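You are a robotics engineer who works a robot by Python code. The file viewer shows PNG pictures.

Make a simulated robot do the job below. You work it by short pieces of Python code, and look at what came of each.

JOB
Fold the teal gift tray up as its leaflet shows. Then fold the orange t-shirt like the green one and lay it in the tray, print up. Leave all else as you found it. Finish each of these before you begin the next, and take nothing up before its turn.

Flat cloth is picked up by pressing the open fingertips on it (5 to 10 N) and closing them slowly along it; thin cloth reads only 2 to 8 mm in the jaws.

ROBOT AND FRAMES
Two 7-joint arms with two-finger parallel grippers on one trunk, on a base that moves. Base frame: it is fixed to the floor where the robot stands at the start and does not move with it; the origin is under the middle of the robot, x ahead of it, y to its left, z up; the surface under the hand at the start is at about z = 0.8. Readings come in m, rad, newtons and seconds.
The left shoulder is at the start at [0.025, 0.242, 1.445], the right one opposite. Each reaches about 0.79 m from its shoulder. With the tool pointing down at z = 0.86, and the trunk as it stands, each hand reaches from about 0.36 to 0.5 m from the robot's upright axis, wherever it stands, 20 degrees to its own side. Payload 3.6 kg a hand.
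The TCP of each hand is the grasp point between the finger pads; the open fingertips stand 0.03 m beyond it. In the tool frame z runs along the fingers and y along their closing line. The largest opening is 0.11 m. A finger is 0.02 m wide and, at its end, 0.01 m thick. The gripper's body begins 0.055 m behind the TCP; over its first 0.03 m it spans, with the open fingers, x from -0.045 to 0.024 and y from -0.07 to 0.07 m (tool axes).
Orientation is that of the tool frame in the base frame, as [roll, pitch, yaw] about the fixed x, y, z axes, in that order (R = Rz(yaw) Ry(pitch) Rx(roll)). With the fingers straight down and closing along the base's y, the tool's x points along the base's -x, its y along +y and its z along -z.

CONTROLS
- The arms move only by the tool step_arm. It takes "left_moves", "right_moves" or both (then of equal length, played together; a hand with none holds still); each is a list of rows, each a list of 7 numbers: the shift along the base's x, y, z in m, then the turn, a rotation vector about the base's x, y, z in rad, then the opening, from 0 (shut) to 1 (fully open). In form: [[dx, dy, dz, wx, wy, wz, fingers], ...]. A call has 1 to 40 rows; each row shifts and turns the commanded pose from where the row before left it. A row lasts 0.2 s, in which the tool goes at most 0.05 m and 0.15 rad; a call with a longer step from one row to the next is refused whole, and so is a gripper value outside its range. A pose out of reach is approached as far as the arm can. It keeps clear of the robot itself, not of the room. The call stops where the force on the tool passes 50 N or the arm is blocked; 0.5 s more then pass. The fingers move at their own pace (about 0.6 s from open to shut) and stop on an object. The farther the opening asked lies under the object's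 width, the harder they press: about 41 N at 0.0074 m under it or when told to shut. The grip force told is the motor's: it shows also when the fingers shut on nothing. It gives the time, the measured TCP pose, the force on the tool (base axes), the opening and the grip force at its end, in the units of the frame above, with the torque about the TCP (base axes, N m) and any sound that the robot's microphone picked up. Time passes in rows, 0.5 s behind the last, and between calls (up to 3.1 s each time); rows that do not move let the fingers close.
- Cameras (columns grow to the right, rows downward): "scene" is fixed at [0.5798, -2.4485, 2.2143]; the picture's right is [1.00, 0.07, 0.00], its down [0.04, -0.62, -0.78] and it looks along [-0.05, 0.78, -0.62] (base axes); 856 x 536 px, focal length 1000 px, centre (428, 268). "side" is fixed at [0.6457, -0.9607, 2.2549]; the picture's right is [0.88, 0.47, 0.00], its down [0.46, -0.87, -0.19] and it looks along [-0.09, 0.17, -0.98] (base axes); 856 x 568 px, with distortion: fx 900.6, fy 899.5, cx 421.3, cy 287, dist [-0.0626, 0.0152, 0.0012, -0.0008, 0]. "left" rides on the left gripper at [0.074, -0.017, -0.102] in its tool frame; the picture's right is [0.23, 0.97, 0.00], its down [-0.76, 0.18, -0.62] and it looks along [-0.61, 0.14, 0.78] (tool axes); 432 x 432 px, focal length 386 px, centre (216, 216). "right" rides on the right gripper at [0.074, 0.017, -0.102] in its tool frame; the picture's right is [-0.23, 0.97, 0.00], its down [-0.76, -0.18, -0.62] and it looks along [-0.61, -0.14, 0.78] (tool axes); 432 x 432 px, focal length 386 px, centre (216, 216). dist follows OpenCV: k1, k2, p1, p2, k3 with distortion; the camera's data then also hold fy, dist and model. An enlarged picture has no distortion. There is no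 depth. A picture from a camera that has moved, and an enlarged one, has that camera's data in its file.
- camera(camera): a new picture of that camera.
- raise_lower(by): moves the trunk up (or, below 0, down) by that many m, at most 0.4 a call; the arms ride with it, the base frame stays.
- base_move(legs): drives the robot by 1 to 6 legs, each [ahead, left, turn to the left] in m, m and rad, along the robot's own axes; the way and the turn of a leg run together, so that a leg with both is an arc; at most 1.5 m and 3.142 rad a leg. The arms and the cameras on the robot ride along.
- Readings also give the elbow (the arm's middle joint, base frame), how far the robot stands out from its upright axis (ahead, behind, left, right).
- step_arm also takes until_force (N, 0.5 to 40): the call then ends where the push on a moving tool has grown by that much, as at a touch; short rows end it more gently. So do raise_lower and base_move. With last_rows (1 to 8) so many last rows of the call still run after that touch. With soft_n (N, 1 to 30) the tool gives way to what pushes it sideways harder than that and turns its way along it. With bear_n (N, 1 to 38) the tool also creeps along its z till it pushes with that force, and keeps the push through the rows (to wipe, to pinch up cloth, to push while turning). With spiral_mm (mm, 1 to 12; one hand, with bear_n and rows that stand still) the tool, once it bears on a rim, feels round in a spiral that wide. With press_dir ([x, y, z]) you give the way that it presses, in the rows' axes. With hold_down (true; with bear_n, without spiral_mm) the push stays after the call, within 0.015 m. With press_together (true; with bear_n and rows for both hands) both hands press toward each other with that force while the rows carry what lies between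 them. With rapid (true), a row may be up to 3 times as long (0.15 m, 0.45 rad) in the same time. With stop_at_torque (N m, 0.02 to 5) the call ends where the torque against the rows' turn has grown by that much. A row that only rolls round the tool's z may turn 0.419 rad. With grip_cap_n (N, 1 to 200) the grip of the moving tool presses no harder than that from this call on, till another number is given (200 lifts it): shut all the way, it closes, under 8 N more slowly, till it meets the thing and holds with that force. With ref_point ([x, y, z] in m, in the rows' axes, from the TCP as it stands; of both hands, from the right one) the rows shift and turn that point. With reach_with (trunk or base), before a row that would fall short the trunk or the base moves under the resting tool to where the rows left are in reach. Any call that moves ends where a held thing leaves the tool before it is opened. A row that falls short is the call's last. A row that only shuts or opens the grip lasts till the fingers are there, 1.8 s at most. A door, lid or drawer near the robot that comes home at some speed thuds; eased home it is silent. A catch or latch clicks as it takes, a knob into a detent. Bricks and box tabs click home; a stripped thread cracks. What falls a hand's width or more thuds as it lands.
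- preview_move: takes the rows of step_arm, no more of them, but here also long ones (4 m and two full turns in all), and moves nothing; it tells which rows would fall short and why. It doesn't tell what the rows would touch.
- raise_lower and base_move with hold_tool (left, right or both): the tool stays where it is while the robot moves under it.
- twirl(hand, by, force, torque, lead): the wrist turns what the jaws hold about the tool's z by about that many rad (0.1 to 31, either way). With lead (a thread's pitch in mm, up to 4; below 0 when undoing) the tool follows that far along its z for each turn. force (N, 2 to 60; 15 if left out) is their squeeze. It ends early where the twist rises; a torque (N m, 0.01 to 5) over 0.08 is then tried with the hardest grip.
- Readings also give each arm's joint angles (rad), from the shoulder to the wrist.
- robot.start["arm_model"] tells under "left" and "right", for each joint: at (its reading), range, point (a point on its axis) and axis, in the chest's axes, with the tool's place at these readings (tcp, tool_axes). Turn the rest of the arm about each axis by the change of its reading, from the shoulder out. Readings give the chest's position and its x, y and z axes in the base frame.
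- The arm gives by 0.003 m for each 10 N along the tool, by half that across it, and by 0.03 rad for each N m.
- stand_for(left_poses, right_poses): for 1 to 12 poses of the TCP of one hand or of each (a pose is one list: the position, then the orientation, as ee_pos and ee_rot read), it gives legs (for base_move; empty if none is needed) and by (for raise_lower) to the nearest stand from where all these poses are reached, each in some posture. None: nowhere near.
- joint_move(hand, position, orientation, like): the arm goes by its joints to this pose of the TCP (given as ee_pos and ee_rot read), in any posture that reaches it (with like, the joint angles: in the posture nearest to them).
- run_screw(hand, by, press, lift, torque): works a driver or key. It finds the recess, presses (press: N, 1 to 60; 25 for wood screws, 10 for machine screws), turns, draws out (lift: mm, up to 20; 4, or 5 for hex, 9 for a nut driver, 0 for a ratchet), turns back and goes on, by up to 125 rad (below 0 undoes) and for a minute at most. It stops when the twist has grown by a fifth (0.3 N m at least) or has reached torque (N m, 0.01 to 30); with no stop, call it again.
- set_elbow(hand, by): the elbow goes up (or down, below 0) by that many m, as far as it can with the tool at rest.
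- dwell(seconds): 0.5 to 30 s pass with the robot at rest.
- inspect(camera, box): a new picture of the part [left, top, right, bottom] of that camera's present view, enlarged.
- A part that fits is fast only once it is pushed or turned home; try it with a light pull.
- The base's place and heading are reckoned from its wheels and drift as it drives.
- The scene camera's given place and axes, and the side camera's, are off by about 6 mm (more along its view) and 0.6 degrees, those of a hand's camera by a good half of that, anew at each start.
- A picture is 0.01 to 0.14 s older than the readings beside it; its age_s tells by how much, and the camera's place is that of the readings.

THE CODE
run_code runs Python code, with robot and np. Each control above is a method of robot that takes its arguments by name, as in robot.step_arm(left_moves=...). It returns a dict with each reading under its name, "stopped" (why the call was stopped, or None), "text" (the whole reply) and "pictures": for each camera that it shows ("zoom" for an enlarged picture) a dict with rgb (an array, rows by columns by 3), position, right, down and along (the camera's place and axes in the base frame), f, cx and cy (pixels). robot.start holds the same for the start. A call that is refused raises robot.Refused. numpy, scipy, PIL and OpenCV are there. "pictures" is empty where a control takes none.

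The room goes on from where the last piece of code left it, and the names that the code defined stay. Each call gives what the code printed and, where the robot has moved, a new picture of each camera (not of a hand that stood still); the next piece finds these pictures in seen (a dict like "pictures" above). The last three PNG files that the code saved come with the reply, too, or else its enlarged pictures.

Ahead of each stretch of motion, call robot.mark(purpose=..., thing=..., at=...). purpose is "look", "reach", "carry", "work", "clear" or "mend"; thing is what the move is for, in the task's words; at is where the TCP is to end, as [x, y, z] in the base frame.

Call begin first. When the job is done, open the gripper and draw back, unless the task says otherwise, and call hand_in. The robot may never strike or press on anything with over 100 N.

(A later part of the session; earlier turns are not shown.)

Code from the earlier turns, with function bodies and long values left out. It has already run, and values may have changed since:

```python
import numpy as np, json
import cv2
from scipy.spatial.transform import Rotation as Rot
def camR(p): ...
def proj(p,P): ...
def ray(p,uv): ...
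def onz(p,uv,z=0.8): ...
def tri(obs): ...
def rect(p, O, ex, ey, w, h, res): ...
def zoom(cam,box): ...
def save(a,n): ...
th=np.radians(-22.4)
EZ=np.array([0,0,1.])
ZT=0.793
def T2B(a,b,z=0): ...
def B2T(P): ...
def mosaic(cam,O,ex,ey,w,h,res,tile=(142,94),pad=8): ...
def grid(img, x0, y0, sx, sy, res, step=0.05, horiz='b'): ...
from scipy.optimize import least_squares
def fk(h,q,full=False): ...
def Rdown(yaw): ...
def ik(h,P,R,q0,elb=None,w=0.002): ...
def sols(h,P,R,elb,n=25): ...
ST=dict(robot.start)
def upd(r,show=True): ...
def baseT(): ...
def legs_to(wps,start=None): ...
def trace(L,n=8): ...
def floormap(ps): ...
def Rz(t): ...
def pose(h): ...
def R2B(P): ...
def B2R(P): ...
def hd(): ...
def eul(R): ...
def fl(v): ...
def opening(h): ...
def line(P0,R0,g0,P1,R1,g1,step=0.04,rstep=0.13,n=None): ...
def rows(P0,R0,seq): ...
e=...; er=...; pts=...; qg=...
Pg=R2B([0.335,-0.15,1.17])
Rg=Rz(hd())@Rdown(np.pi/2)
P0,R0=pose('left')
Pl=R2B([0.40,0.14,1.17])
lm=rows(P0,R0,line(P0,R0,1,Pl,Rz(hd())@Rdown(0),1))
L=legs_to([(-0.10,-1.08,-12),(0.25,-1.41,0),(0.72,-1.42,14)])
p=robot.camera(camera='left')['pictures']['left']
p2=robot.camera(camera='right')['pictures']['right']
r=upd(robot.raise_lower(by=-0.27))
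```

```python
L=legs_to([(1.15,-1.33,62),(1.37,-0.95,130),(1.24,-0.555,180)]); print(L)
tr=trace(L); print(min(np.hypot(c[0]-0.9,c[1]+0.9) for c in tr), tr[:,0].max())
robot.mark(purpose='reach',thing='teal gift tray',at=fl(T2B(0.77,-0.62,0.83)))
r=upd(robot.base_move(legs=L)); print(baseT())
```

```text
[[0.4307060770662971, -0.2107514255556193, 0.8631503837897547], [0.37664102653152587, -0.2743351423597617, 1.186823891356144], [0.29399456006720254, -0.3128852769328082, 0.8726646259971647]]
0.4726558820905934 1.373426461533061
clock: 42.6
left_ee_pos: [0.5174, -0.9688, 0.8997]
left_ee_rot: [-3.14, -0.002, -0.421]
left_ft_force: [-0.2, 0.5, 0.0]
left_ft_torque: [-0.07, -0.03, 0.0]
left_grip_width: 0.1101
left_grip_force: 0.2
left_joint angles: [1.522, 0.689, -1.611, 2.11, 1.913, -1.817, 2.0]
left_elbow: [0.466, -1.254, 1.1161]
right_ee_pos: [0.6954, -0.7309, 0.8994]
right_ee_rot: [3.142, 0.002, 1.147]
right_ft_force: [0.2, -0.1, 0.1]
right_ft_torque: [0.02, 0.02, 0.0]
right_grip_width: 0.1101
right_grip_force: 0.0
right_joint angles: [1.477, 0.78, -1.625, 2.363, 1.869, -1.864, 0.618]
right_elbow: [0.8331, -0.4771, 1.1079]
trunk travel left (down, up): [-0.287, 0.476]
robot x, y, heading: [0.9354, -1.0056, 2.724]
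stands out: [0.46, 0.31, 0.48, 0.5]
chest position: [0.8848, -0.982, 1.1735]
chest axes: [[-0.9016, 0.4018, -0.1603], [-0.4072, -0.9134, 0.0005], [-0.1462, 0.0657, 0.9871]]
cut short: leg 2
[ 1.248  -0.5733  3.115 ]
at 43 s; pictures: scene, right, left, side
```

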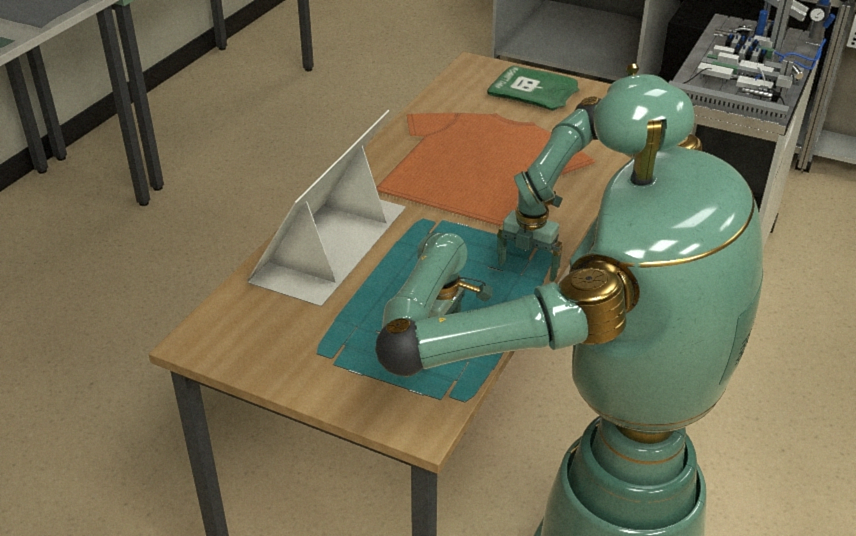

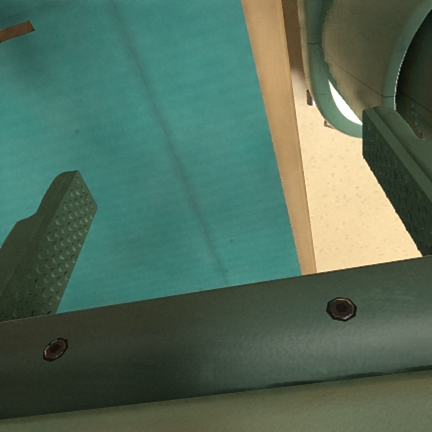

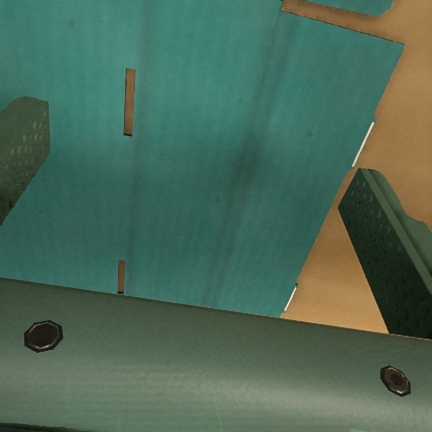

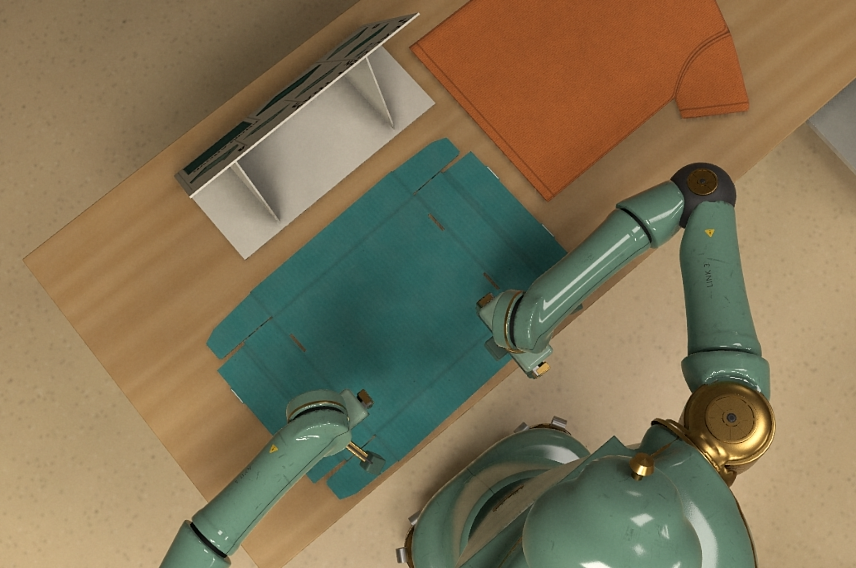

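```python
def camtool(h,p):
    P,R=pose(h); return R.T@(np.asarray(p['position'])-P), camR(p)@R
obs={'right':[(78.1,170.3),(97.5,207.2),(362.6,110.5),(362.6,155.4)],
     'left':[(190/3.927,80+(518-432)/3.927),(197/3.927,80+(710-432)/3.927),(325+(570-432)/4.037,155+(483-432)/4.037),(325+(483-432)/4.037,155+(645-432)/4.037)]}
tips=np.array([[0.01,-0.055,0.03],[-0.01,-0.055,0.03],[0.01,0.055,0.03],[-0.01,0.055,0.03]])
for h in('right','left'):
    P,R=pose(h); print(h,camtool(h,seen[h])[0]); print(proj(seen[h],P+tips@R.T).round(1).tolist(),np.round(obs[h],1).tolist())
# tray model
def tray_panels(an=0,af=0,ears=(0,0,0,0),eL=(0,0,0),eR=(0,0,0)):
    # tray frame x fwd, y left, z=0 top face of base; ears order: nearL, nearR, farL, farR (deg)
    r=np.radians; out={}
    out['base']=np.array([[-.1275,-.158,0],[.1275,-.158,0],[.1275,.158,0],[-.1275,.158,0]])
    for nm,s,a,es in(('near',-1,an,ears[:2]),('far',1,af,ears[2:])):
        u=np.array([s*np.cos(r(a)),0,np.sin(r(a))]); n=np.array([-s*np.sin(r(a)),0,np.cos(r(a))]); o=np.array([s*.1275,0,0]); Y=np.array([0,1.,0])
        out[nm]=np.array([o-Y*.156,o+Y*.156,o+Y*.156+u*.0576,o-Y*.156+u*.0576])
        for t,e,k in((1,es[0],'L'),(-1,es[1],'R')):
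            v=t*Y*np.cos(r(e))+n*np.sin(r(e)); oo=o+t*Y*.156
            out[nm+k]=np.array([oo+v*a_+u*b_ for a_,b_ in((0,.0025),(.106,.0025),(.11,.007),(.11,.04),(.085,.05),(0,.056))])
    for k,t,e in(('L',1,eL),('R',-1,eR)):
        X=np.array([1.,0,0]); o=np.array([0,t*.158,0]); a=0
        for nm,l,w0,w1,da in(('out',.0597,.1283,.1283,e[0]),('top',.0066,.1245,.1245,e[1]),('in',.056,.1245,.1212,e[2])):
            a+=da; u=np.array([0,t*np.cos(r(a)),np.sin(r(a))]); out[nm+k]=np.array([o-X*w0,o+X*w0,o+u*l+X*w1,o+u*l-X*w1]); o=o+u*l
        for i,s in enumerate((-1,1)):
            out['slot'+k+str(i)]=np.array([[s*.0678+dx,t*.1523+dy,0] for dx,dy in((-.0185,-.0025),(.0185,-.0025),(.0185,.0025),(-.0185,.0025))])
    return out
def t2w(tp,P): return np.asarray(P,float)@Rz(tp[2]).T+np.array([tp[0],tp[1],tp[3]])
def w2t(tp,P): return (np.asarray(P,float)-np.array([tp[0],tp[1],tp[3]]))@Rz(tp[2])
def overlay(p,tp,sc_=2,**kw):
    im=cv2.resize(p['rgb'],None,fx=sc_,fy=sc_,interpolation=cv2.INTER_CUBIC)
    for k,poly in tray_panels(**kw).items():
        W=t2w(tp,poly)
        for i in range(len(W)):
            s=np.linspace(0,1,12)[:,None]; Q=W[i]*(1-s)+W[(i+1)%len(W)]*s
            ok=((Q-p['position'])@p['along'])>0.03
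            if ok.sum()>1: cv2.polylines(im,[np.clip((proj(p,Q[ok])+0.5)*sc_-0.5,-5000,5000).astype(np.int32)],False,(255,255,0),1,cv2.LINE_AA)
    return im
c=T2B(0.749,-0.5211); TPs=np.array([c[0],c[1],th+np.pi+np.radians(2.257),ZT+0.002])
save(np.hstack([overlay(seen['left'],TPs),overlay(seen['right'],TPs)]),'a.png')
save(overlay(zoom('side',[190,120,600,510]),TPs),'b.png')
```

```text
right [ 0.0727  0.0168 -0.1023]
[[74.1, 160.4], [95.3, 200.4], [361.8, 98.5], [361.7, 147.8]] [[78.1, 170.3], [97.5, 207.2], [362.6, 110.5], [362.6, 155.4]]
left [ 0.0742 -0.0172 -0.1011]
[[70.0, 103.6], [70.1, 152.5], [357.5, 165.0], [336.3, 204.6]] [[48.4, 101.9], [50.2, 150.8], [359.2, 167.6], [337.6, 207.8]]
at 43 s; pictures: a.png, b.png
```

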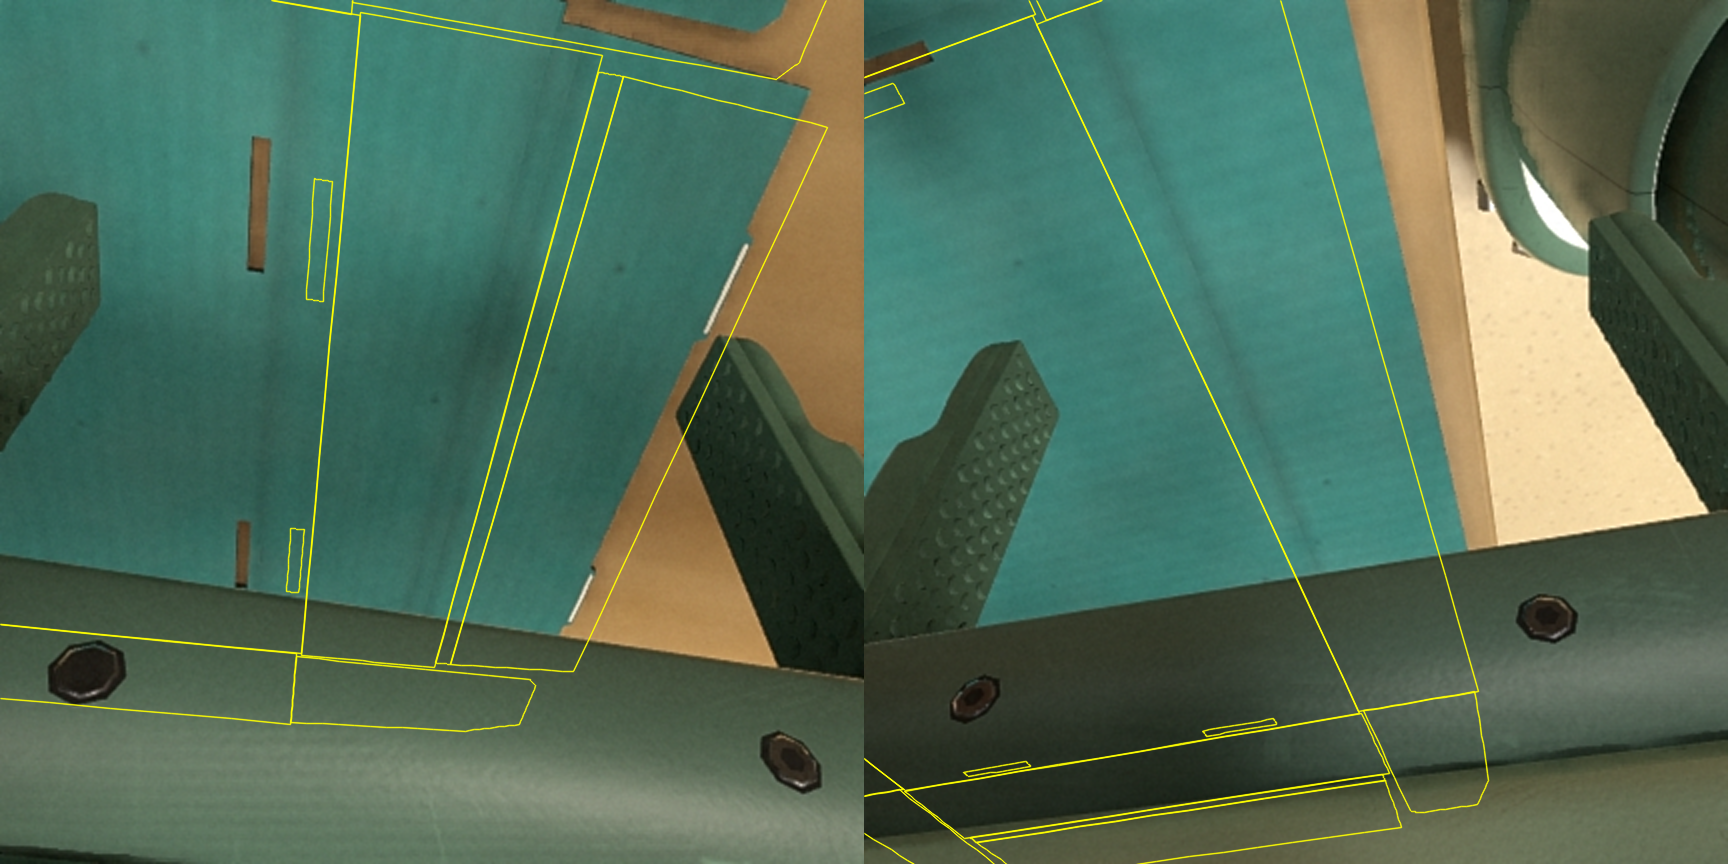

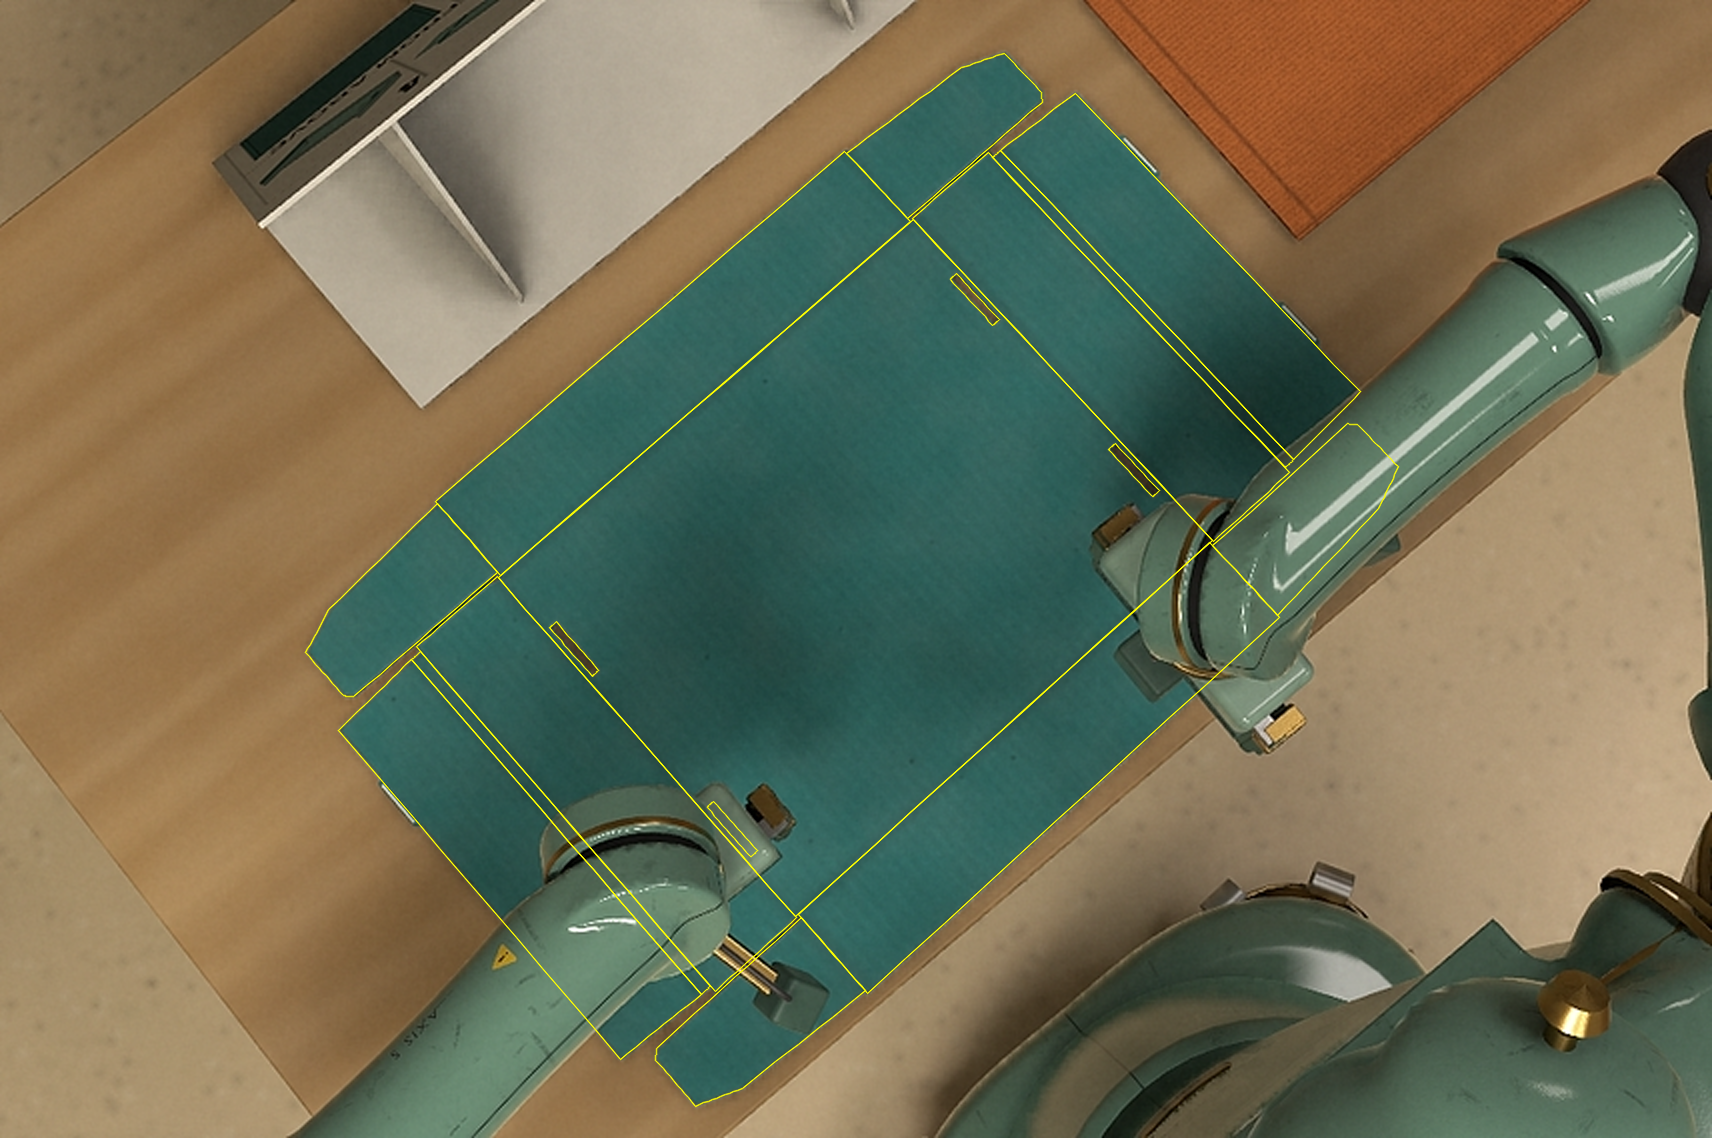

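```python
CT={}
def nomcam(h):
    s=1 if h=='right' else -1
    return camtool(h,seen[h])
def fitcam():
    nom={h:nomcam(h) for h in obs}
    def f(x):
        e=[]
        tp_=tips.copy(); tp_[:,0]*=x[12]/0.01
        for i,h in enumerate(obs):
            t,R=nom[h]; R2=R@Rot.from_rotvec(x[6*i+3:6*i+6]).as_matrix().T
            p=dict(position=t+x[6*i:6*i+3],right=R2[0],down=R2[1],along=R2[2],f=386,cx=215.5,cy=215.5)
            e+= [((proj(p,tp_)-np.array(obs[h]))/0.7).ravel(),x[6*i:6*i+3]/0.008,x[6*i+3:6*i+6]/0.005]
        return np.concatenate(e)
    s=least_squares(f,np.r_[np.zeros(12),0.01]); print(s.x,s.fun.round(1))
    for i,h in enumerate(obs):
        t,R=nom[h]; CT[h]=(s.x[6*i:6*i+3],Rot.from_rotvec(s.x[6*i+3:6*i+6]).as_matrix())
fitcam()
def hc(h,p):
    # corrected hand camera
    P,R=pose(h); dt,dR=CT[h]; q=dict(p); q['position']=np.asarray(p['position'])+R@dt
    M=camR(p)@(R@dR@R.T).T; q['right'],q['down'],q['along']=M; q['cx']=p['cx']-0.5; q['cy']=p['cy']-0.5
    return q
pl,pr=hc('left',seen['left']),hc('right',seen['right'])
# points (2x pixel coords from the overlay)
ptsL=[((252,137),(-.0863,.1498,0)),((270,137),(-.0863,.1548,0)),((248,272),(-.0493,.1498,0)),((264,272),(-.0493,.1548,0)),((238,521),(.0493,.1498,0)),((249,521),(.0493,.1548,0)),((236,587),(.0863,.1498,0)),((246,587),(.0863,.1548,0)),((809,89),(-.1212,.2803,0)),((563,22),(-.1245,.2177,0))]
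ptsR=[((923-864,41),(-.0863,-.1548,0)),((933-864,60),(-.0863,-.1498,0))]
lnR=[((1346-864,0),-.1851),((1465-864,548),-.1851),((1090-864,8),-.1275),((1316-864,560),-.1275)]
def f(x):
    e=[(proj(pl,t2w(x,P))-(np.array(uv)/2-0.25)) for uv,P in ptsL]
    return np.concatenate(e)
s=least_squares(f,TPs); print('left',s.x,s.fun.round(1)); TPl=s.x
def f(x):
    e=[(proj(pr,t2w(x,P))-(np.array(uv)/2-0.25)) for uv,P in ptsR]
    e.append([(w2t(x,onz(pr,np.array(uv)/2-0.25,x[3]))[0]-xx)*2000 for uv,xx in lnR])
    return np.concatenate(e)
s=least_squares(f,TPs); print('right',s.x,s.fun.round(1)); TPr=s.x
print(TPs)
```

```text
[ 0.0036 -0.0002  0.0011 -0.0002  0.0005  0.0003 -0.0043  0.004   0.0096  0.0008  0.0001 -0.0006  0.0094] [-0.1  0.2  0.  -0.3  0.1 -0.  -0.1  0.   0.4 -0.   0.1 -0.   0.1  0.1  0.  -0.4  0.1  0.5 -0.1  0.3  0.  -0.5 -0.5  0.5  1.2  0.2  0.  -0.1]
left [ 0.5089 -0.7589  2.7687  0.7965] [-0.2 -0.8  1.   1.  -0.7 -1.1  0.4  0.4 -0.6 -0.7  1.   0.2 -0.9  0.   0.7  0.8  0.5  0.4 -1.2 -0.2]
right [ 0.5095 -0.7604  2.772   0.7976] [-0.1 -0.9  0.8  0.5 -0.6  1.1 -0.2 -1.1]
[ 0.4939 -0.7672  2.79    0.795 ]
at 43 s; pictures: none, as the robot has not moved
```

```python
TP=(TPl+TPr)/2; TP0=TP.copy()
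def setdrift(TPw,TPb):
    global DR,Dt
    DR=Rz(TPb[2]-TPw[2]); Dt=np.array([TPb[0],TPb[1],TPb[3]])-DR@np.array([TPw[0],TPw[1],TPw[3]])
setdrift(TPs,TP)
def fc(p):
    q=dict(p); q['position']=DR@np.asarray(p['position'])+Dt
    for k in('right','down','along'): q[k]=DR@np.asarray(p[k])
    return q
def Rt(yaw,tx=0,ty=0,tp=None):
    # lean of the fingers toward +x (tx) / +y (ty) of the tray, degrees
    tp=TP if tp is None else tp
    return Rz(tp[2])@Rot.from_euler('y',-np.radians(tx)).as_matrix()@Rot.from_euler('x',np.radians(ty)).as_matrix()@Rdown(np.radians(yaw))
def tcp_from_tip(tip,R,s,w=0.11): return np.asarray(tip)-R@np.array([0,s*w/2,0.03])
def tip_of(h,s):
    P,R=pose(h); return P+R@np.array([0,s*ST[h+'_grip_width']/2,0.03])
def brief(r):
    print('t',r['clock'],'stopped:',r['stopped'])
    for h in('left','right'):
        P,R=pose(h); print(' ',h,'tcp(tray)',w2t(TP,P).round(4),'F',(np.array(r[h+'_ft_force'])@Rz(TP[2])).round(1),'T',(np.array(r[h+'_ft_torque'])@Rz(TP[2])).round(2),'w',r[h+'_grip_width'],'gf',r[h+'_grip_force'])
    known=('clock','left_ee','right_ee','left_ft','right_ft','left_grip','right_grip','left_joint','right_joint','left_elbow','right_elbow','trunk travel','robot x','stands out','chest')
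    for l in r['text'].split('\n'):
        if not l.startswith(known): print('  >',l)
def mk(left=None,right=None):
    kw={}
    n=max(len(left or []),len(right or []))
    for h,s in(('left',left),('right',right)):
        if s:
            s=list(s)+[s[-1]]*(n-len(s)); kw[h+'_moves']=rows(*pose(h),s)
    return kw
def go(left=None,right=None,**k):
    r=upd(robot.step_arm(**mk(left,right),**k),False); brief(r); return r
def pv(left=None,right=None): print(robot.preview_move(**mk(left,right))['text'])
def to(h,P,R,g,**k): return line(*pose(h),opening(h),np.asarray(P,float),R,g,**k)
def chain(h,wps,**k):
    cur=(*pose(h),opening(h)); out=[]
    for w in wps: out+=line(*cur,*w,**k); cur=w
    return out
TPn=TP.copy(); TPn[:2]=t2w(TP,[-0.027,0.05,0])[:2]; TPn[2]-=np.radians(2.257)
Lh=to('left',t2w(TP,[0,0.075,0.03+0.010]),Rt(-90),1,n=13)
Rr=Rt(90,15,tp=TPn); Rs=tcp_from_tip(t2w(TPn,[-0.192,-0.065,0.035]),Rr,1)
Rh=to('right',Rs,Rr,1,n=13)
pv(Lh,Rh)
print(w2t(TP,pose('left')[0]),w2t(TP,pose('right')[0]),w2t(TP,Rs))
```

```text
every row is in reach
[-0.0835  0.1919  0.1027] [-0.1631 -0.0944  0.1024] [-0.1761 -0.0092  0.0782]
at 43 s; pictures: scene, side
```

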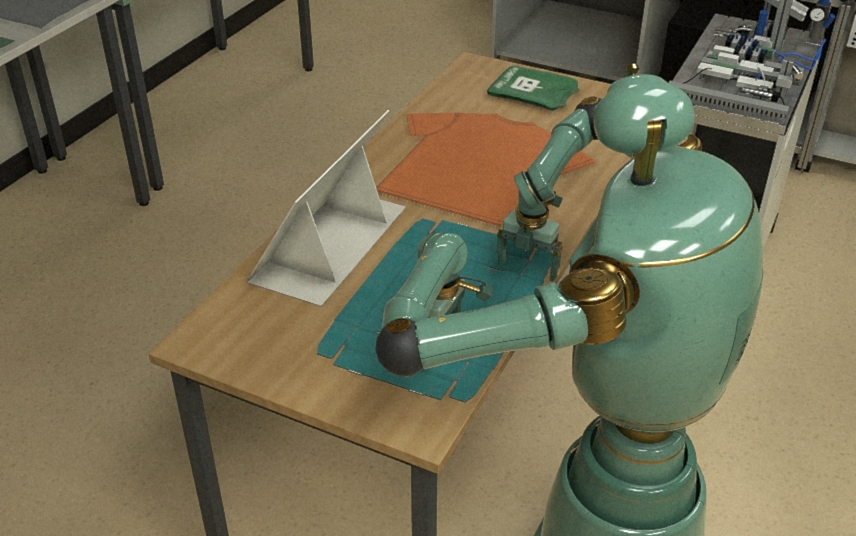

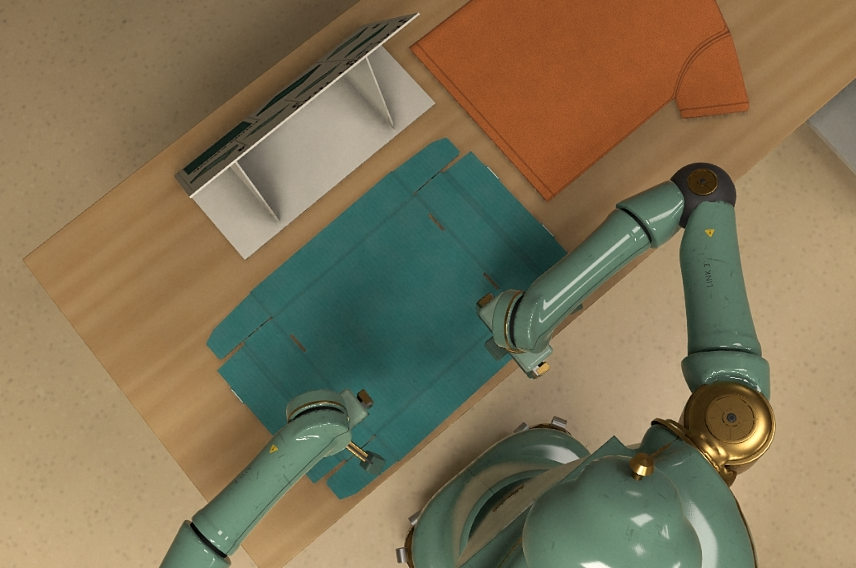

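```python
robot.mark(purpose='reach',thing='teal gift tray',at=fl(t2w(TP,[0,0.075,0.03])))
r=go(Lh,Rh)
P,R=pose('left')
r=go(left=to('left',P-[0,0,0.018],Rt(-90),1,n=6),until_force=3)
```

```text
t 45.8 stopped: None
  left tcp(tray) [-0.001   0.0752  0.0405] F [ 0.3 -0.1 -0.3] T [0.01 0.05 0.  ] w 0.1101 gf 0.0
  right tcp(tray) [-0.1775 -0.0092  0.078 ] F [ 0.2 -0.2  0.3] T [0.01 0.05 0.01] w 0.1101 gf 0.1
  > left joints allow a turn about the tool's z of: [3.316, -2.793]
  > right joints allow a turn about the tool's z of: [1.92, -4.014]
t 47.1 stopped: stopped in row 4 (left hand): the force on the tool changed by as much as was asked; the commanded pose now lies on the row's line, as far along as the tool got
  left tcp(tray) [-0.0001  0.076   0.0332] F [ 0.2 -0.2  1.6] T [ 0.06  0.   -0.02] w 0.1098 gf 0.1
  right tcp(tray) [-0.1776 -0.0092  0.078 ] F [-0.1  0.1  0.5] T [-0.    0.01  0.  ] w 0.1101 gf 0.0
  > left joints allow a turn about the tool's z of: [3.316, -2.793]
  > stopped in row 4 (left hand): the force on the tool changed by as much as was asked; the commanded pose now lies on the row's line, as far along as the tool got
at 47 s; pictures: scene, right, left, side
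```

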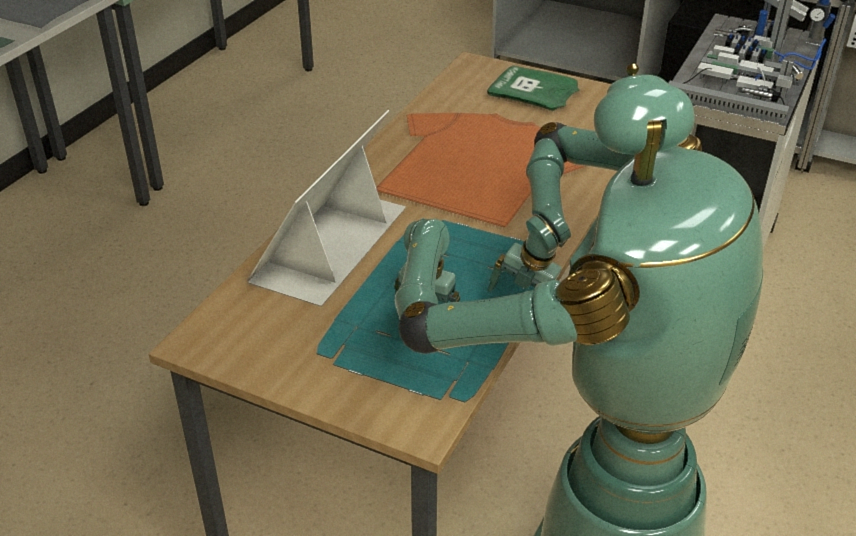

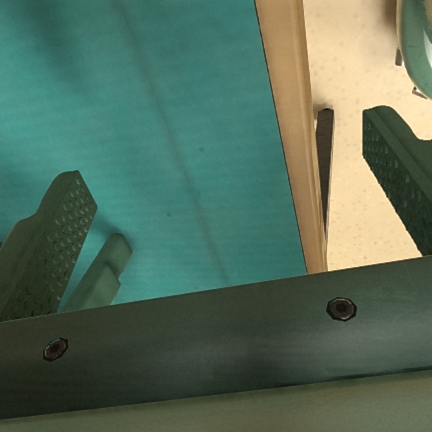

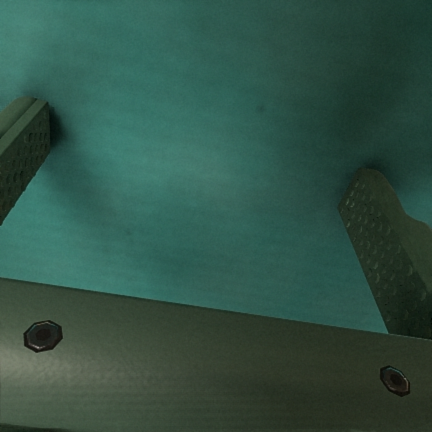

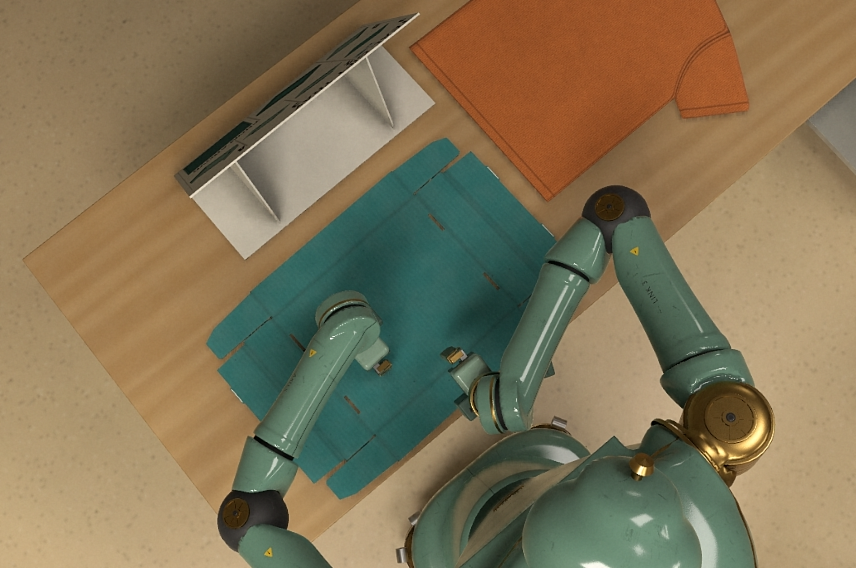

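```python
P,R=pose('left'); P1=t2w(TPn,[0,0.075,0]); P1[2]=P[2]
robot.mark(purpose='work',thing='teal gift tray',at=fl(P1))
seq=[(P,R,1)]*2+line(P,R,1,P1,Rz(TPn[2]-TP[2])@R,1,n=6)+[(P1,Rz(TPn[2]-TP[2])@R,1)]
r=go(left=seq,bear_n=13,hold_down=True)
TP=TPn.copy()
pr=hc('right',robot.camera(camera='right')['pictures']['right'])
save(overlay(pr,TP),'a.png')
save(overlay(fc(zoom('side',[150,150,580,540])),TP),'b.png')
```

```text
t 49.1 stopped: None
  left tcp(tray) [-0.0248  0.1222  0.0331] F [ 1.8 -3.7 12. ] T [0.05 0.18 0.06] w 0.1101 gf 0.2
  right tcp(tray) [-0.1779 -0.0094  0.078 ] F [ 0.1 -0.4  0.4] T [0.05 0.05 0.01] w 0.1101 gf 0.0
  > left_still pressing with: 13
  > left joints allow a turn about the tool's z of: [3.316, -2.793]
at 49 s; pictures: scene, left, side, a.png, b.png
```

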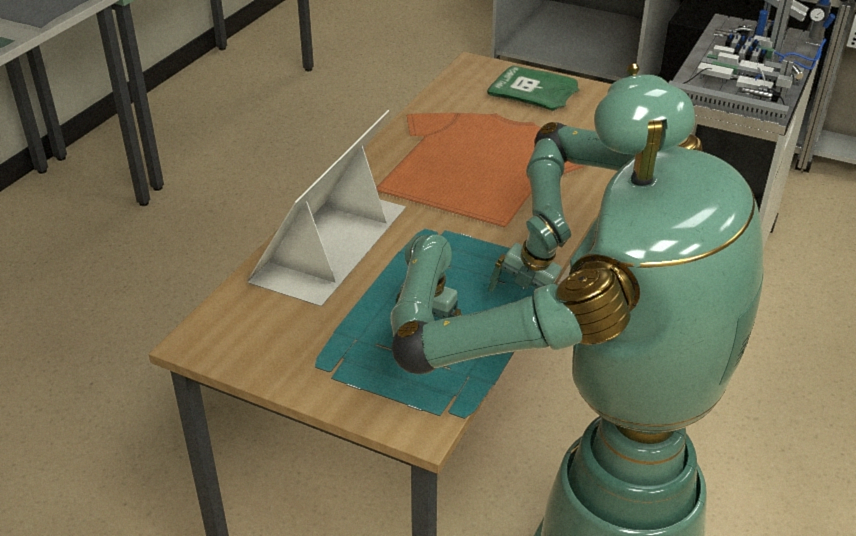

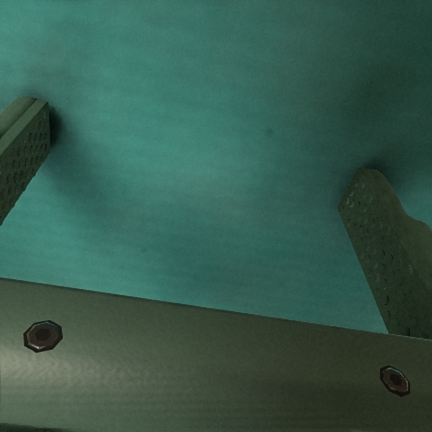

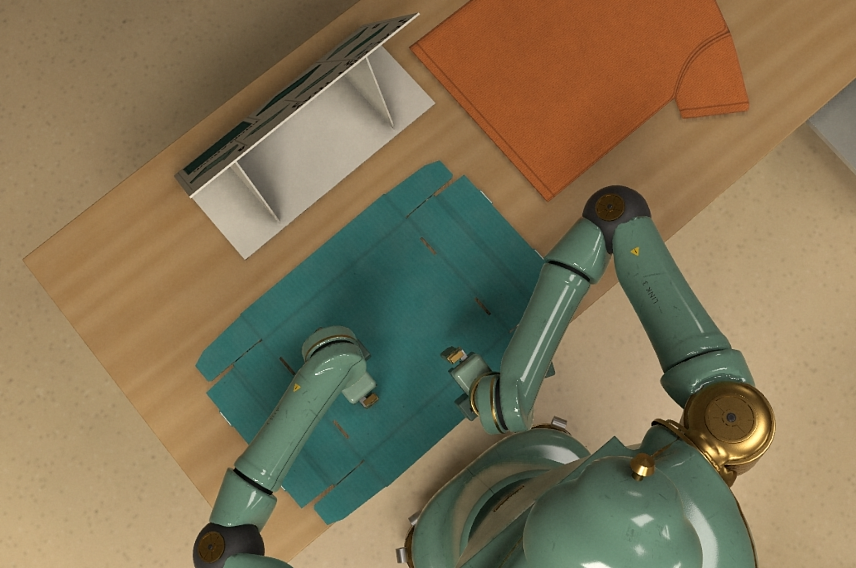

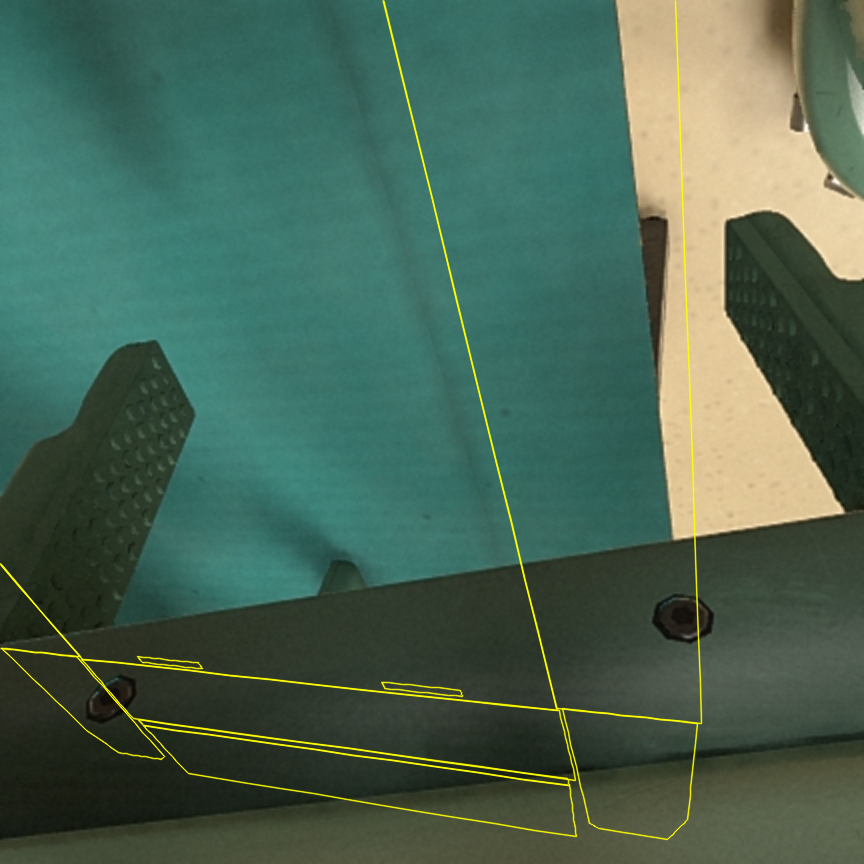

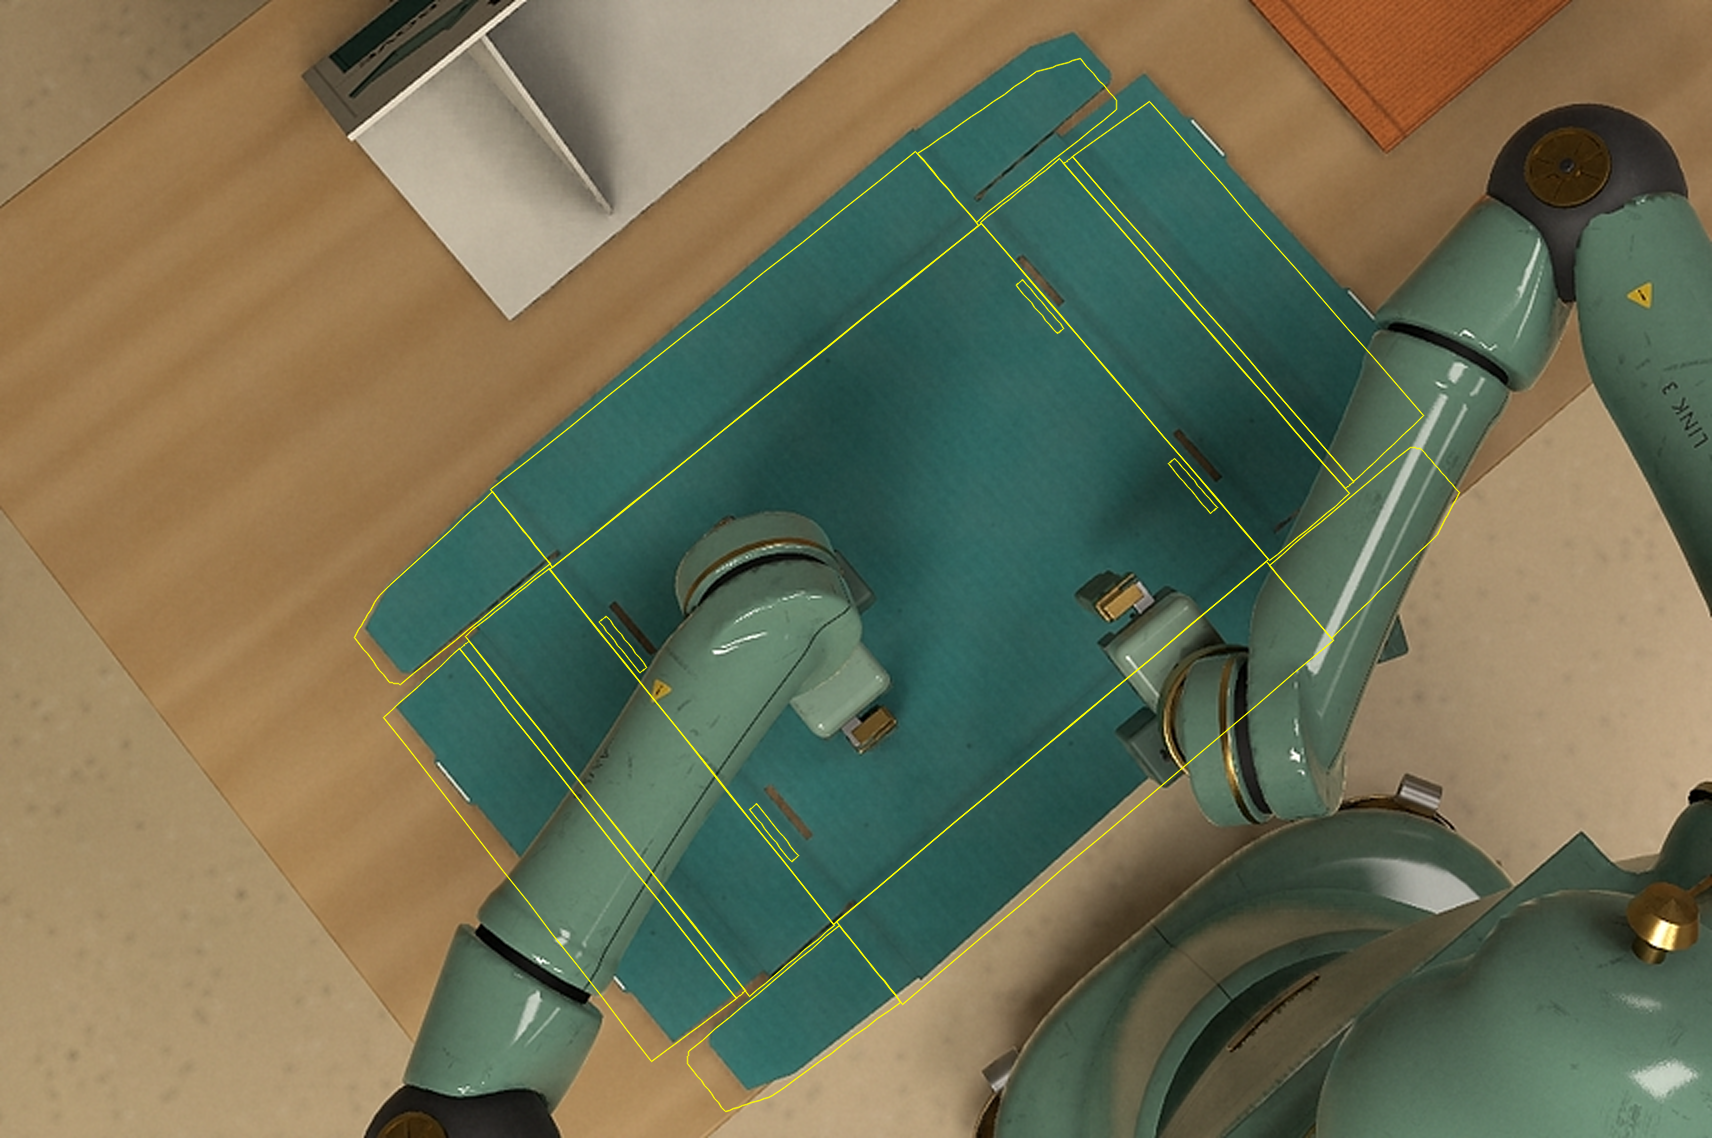

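```python
def fit_pts(p,pts,tp0,s=2):
    f=lambda x: np.concatenate([proj(p,t2w(np.r_[x,tp0[3]],P))-((np.array(uv)+0.5)/s-0.5) for uv,P in pts])
    r=least_squares(f,tp0[:3]); print('res',r.fun.round(1)); return np.r_[r.x,tp0[3]]
zs=fc(zoom('side',[150,150,580,540]))
TP=fit_pts(zs,[((1041,280),(.0678,-.1523,0)),((1198,455),(-.0678,-.1523,0)),((788,812),(-.0678,.1523,0)),((1144,74),(.1212,-.2803,0)),((396,707),(.1212,.2803,0)),((673,1044),(-.1212,.2803,0)),((913,129),(.1851,-.156,0))],TP)
print(TP,w2t(TPn,[TP[0],TP[1],TP[3]]),np.degrees(TP[2]-TPn[2]))
for uv in ((616,0),(672,540),(333,10),(497,560)): print(w2t(TP,onz(pr,np.array(uv)/2-0.25,TP[3])))
def W2B(P): return DR@np.asarray(P)+Dt
print('table edge',w2t(TP,W2B(T2B(0.947,-0.50,ZT))),w2t(TP,W2B(T2B(0.947,-0.6,ZT))))
print(w2t(TP,pose('left')[0]),w2t(TP,tip_of('right',1)))
```

```text
res [-0.3  0.4 -0.2  0.1  0.5 -0.1  0.2  0.1 -0.1 -0.   0.1 -0.7 -0.2  0.3]
[ 0.514  -0.8022  2.7571  0.797 ] [ 0.0076 -0.0118  0.    ] 1.4987180549438306
[-0.1842 -0.0896  0.    ]
[-0.1842  0.0656  0.    ]
[-0.1261 -0.1     0.    ]
[-0.1247  0.0773  0.    ]
table edge [-0.1781 -0.0536 -0.002 ] [-0.1755  0.0464 -0.002 ]
[-0.0061  0.0843  0.0331] [-0.2028 -0.048   0.0348]
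at 49 s; pictures: 092_zoom.png
```

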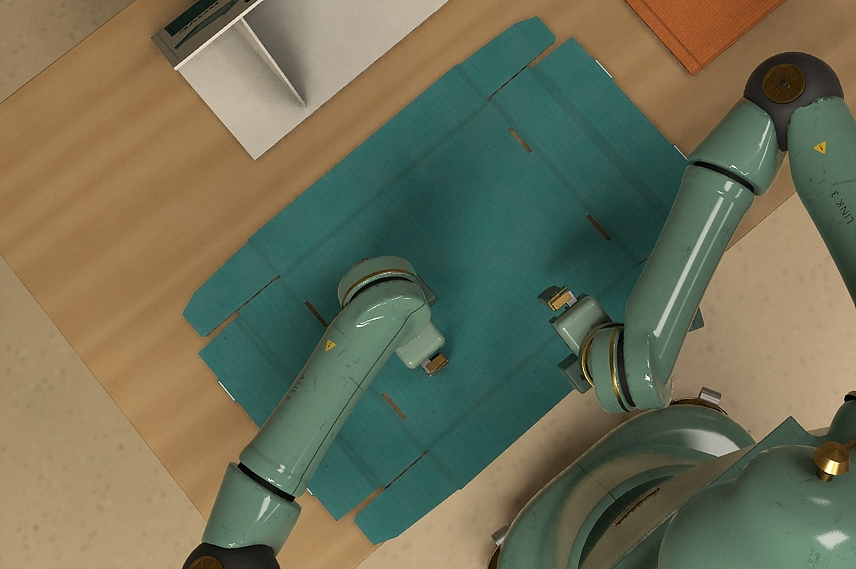

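```python
Rr=Rt(90,15)
A=tcp_from_tip(t2w(TP,[-0.191,-0.05,-0.011]),Rr,1)
robot.mark(purpose='reach',thing='teal gift tray near long wall',at=fl(A))
r=go(right=to('right',A,Rr,1,n=3))
B=tcp_from_tip(t2w(TP,[-0.178,-0.05,-0.011]),Rr,1)
r=go(right=to('right',B,Rr,1,n=7),until_force=2)
print(w2t(TP,tip_of('right',1)))
```

```text
t 50.3 stopped: None
  left tcp(tray) [-0.0061  0.0843  0.033 ] F [ 1.7 -3.9 11.8] T [0.03 0.2  0.02] w 0.1101 gf 0.0
  right tcp(tray) [-0.1457 -0.0503  0.0322] F [-0.2  0.5  0.2] T [-0.06 -0.   -0.01] w 0.1101 gf 0.1
  > left_still pressing with: 13
  > right joints allow a turn about the tool's z of: [2.094, -4.014]
t 52.2 stopped: stopped in row 7 (right hand): the force on the tool changed by as much as was asked; the commanded pose now lies on the row's line, as far along as the tool got
  left tcp(tray) [-0.006   0.0845  0.033 ] F [ 2.1 -3.5 12.1] T [0.02 0.24 0.05] w 0.1101 gf 0.0
  right tcp(tray) [-0.1364 -0.05    0.0324] F [-0.1 -0.3  0.3] T [0.02 0.01 0.  ] w 0.1101 gf 0.1
  > left_still pressing with: 13
  > right joints allow a turn about the tool's z of: [2.094, -4.014]
  > stopped in row 7 (right hand): the force on the tool changed by as much as was asked; the commanded pose now lies on the row's line, as far along as the tool got
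[-0.1821 -0.0502 -0.0106]
at 52 s; pictures: scene, right, side
```

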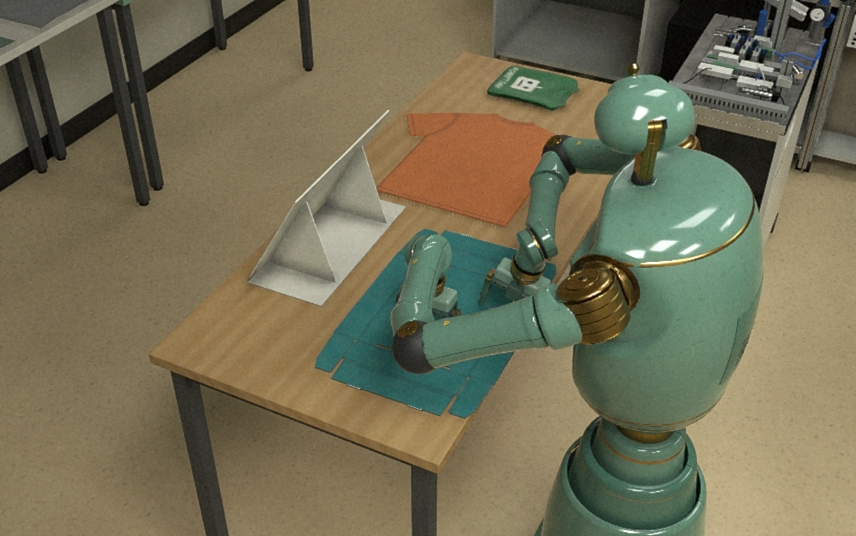

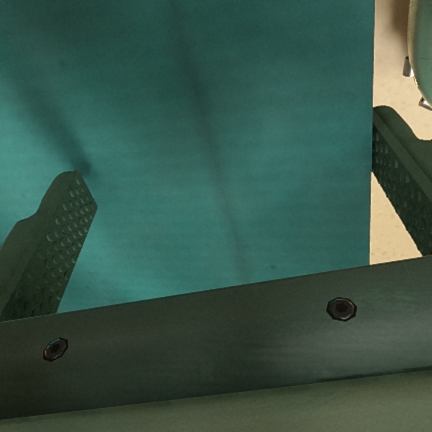

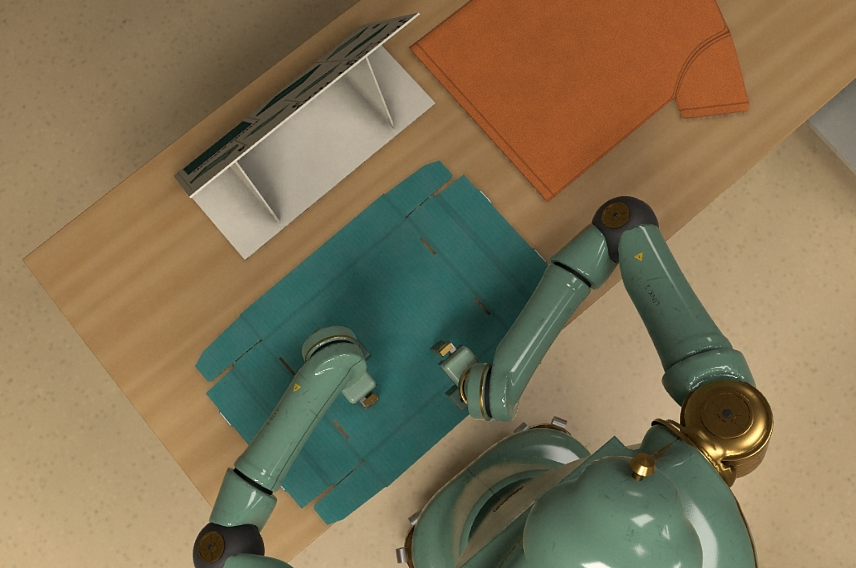

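```python
def arc_d(r,deg,s):
    # shift of a flap's free edge (inward, up) when raised by deg
    t=np.radians(deg); return np.array([r*(1-np.cos(t)),r*np.sin(t)])
P,R=pose('right'); Pn0=P.copy()
XT=Rz(TP[2])[:,0]; YT=Rz(TP[2])[:,1]
seq=[(P,R,1)]+[(P+XT*arc_d(.0576,a,1)[0]+EZ*arc_d(.0576,a,1)[1],R,1) for a in (2,5,10,15,20,25,30)]
robot.mark(purpose='work',thing='teal gift tray near long wall',at=fl(seq[-1][0]))
r=go(right=seq,bear_n=4,press_dir=fl(XT))
print(w2t(TP,tip_of('right',1)), w2t(TP,seq[-1][0]))
save(overlay(hc('right',r['pictures']['right']),TP,an=30),'a.png')
```

```text
t 54.2 stopped: None
  left tcp(tray) [-0.0048  0.0852  0.034 ] F [ 4.7 -1.1 14. ] T [-0.01  0.29  0.3 ] w 0.1095 gf 0.0
  right tcp(tray) [-0.1336 -0.05    0.0587] F [-6.  -1.  -5.8] T [-0.06 -0.03  0.09] w 0.1101 gf 0.0
  > left_still pressing with: 13
  > right joints allow a turn about the tool's z of: [2.094, -3.84]
[-0.1791 -0.0502  0.0156] [-0.1287 -0.05    0.0612]
Traceback (most recent call last):
  File "code25", line 11, in <module>
    save(overlay(hc('right',r['pictures']['right']),TP,an=30),'a.png')
                            ~~~~~~~~~~~~~^^^^^^^^^
KeyError: 'right'
at 54 s; pictures: scene, right, side
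```

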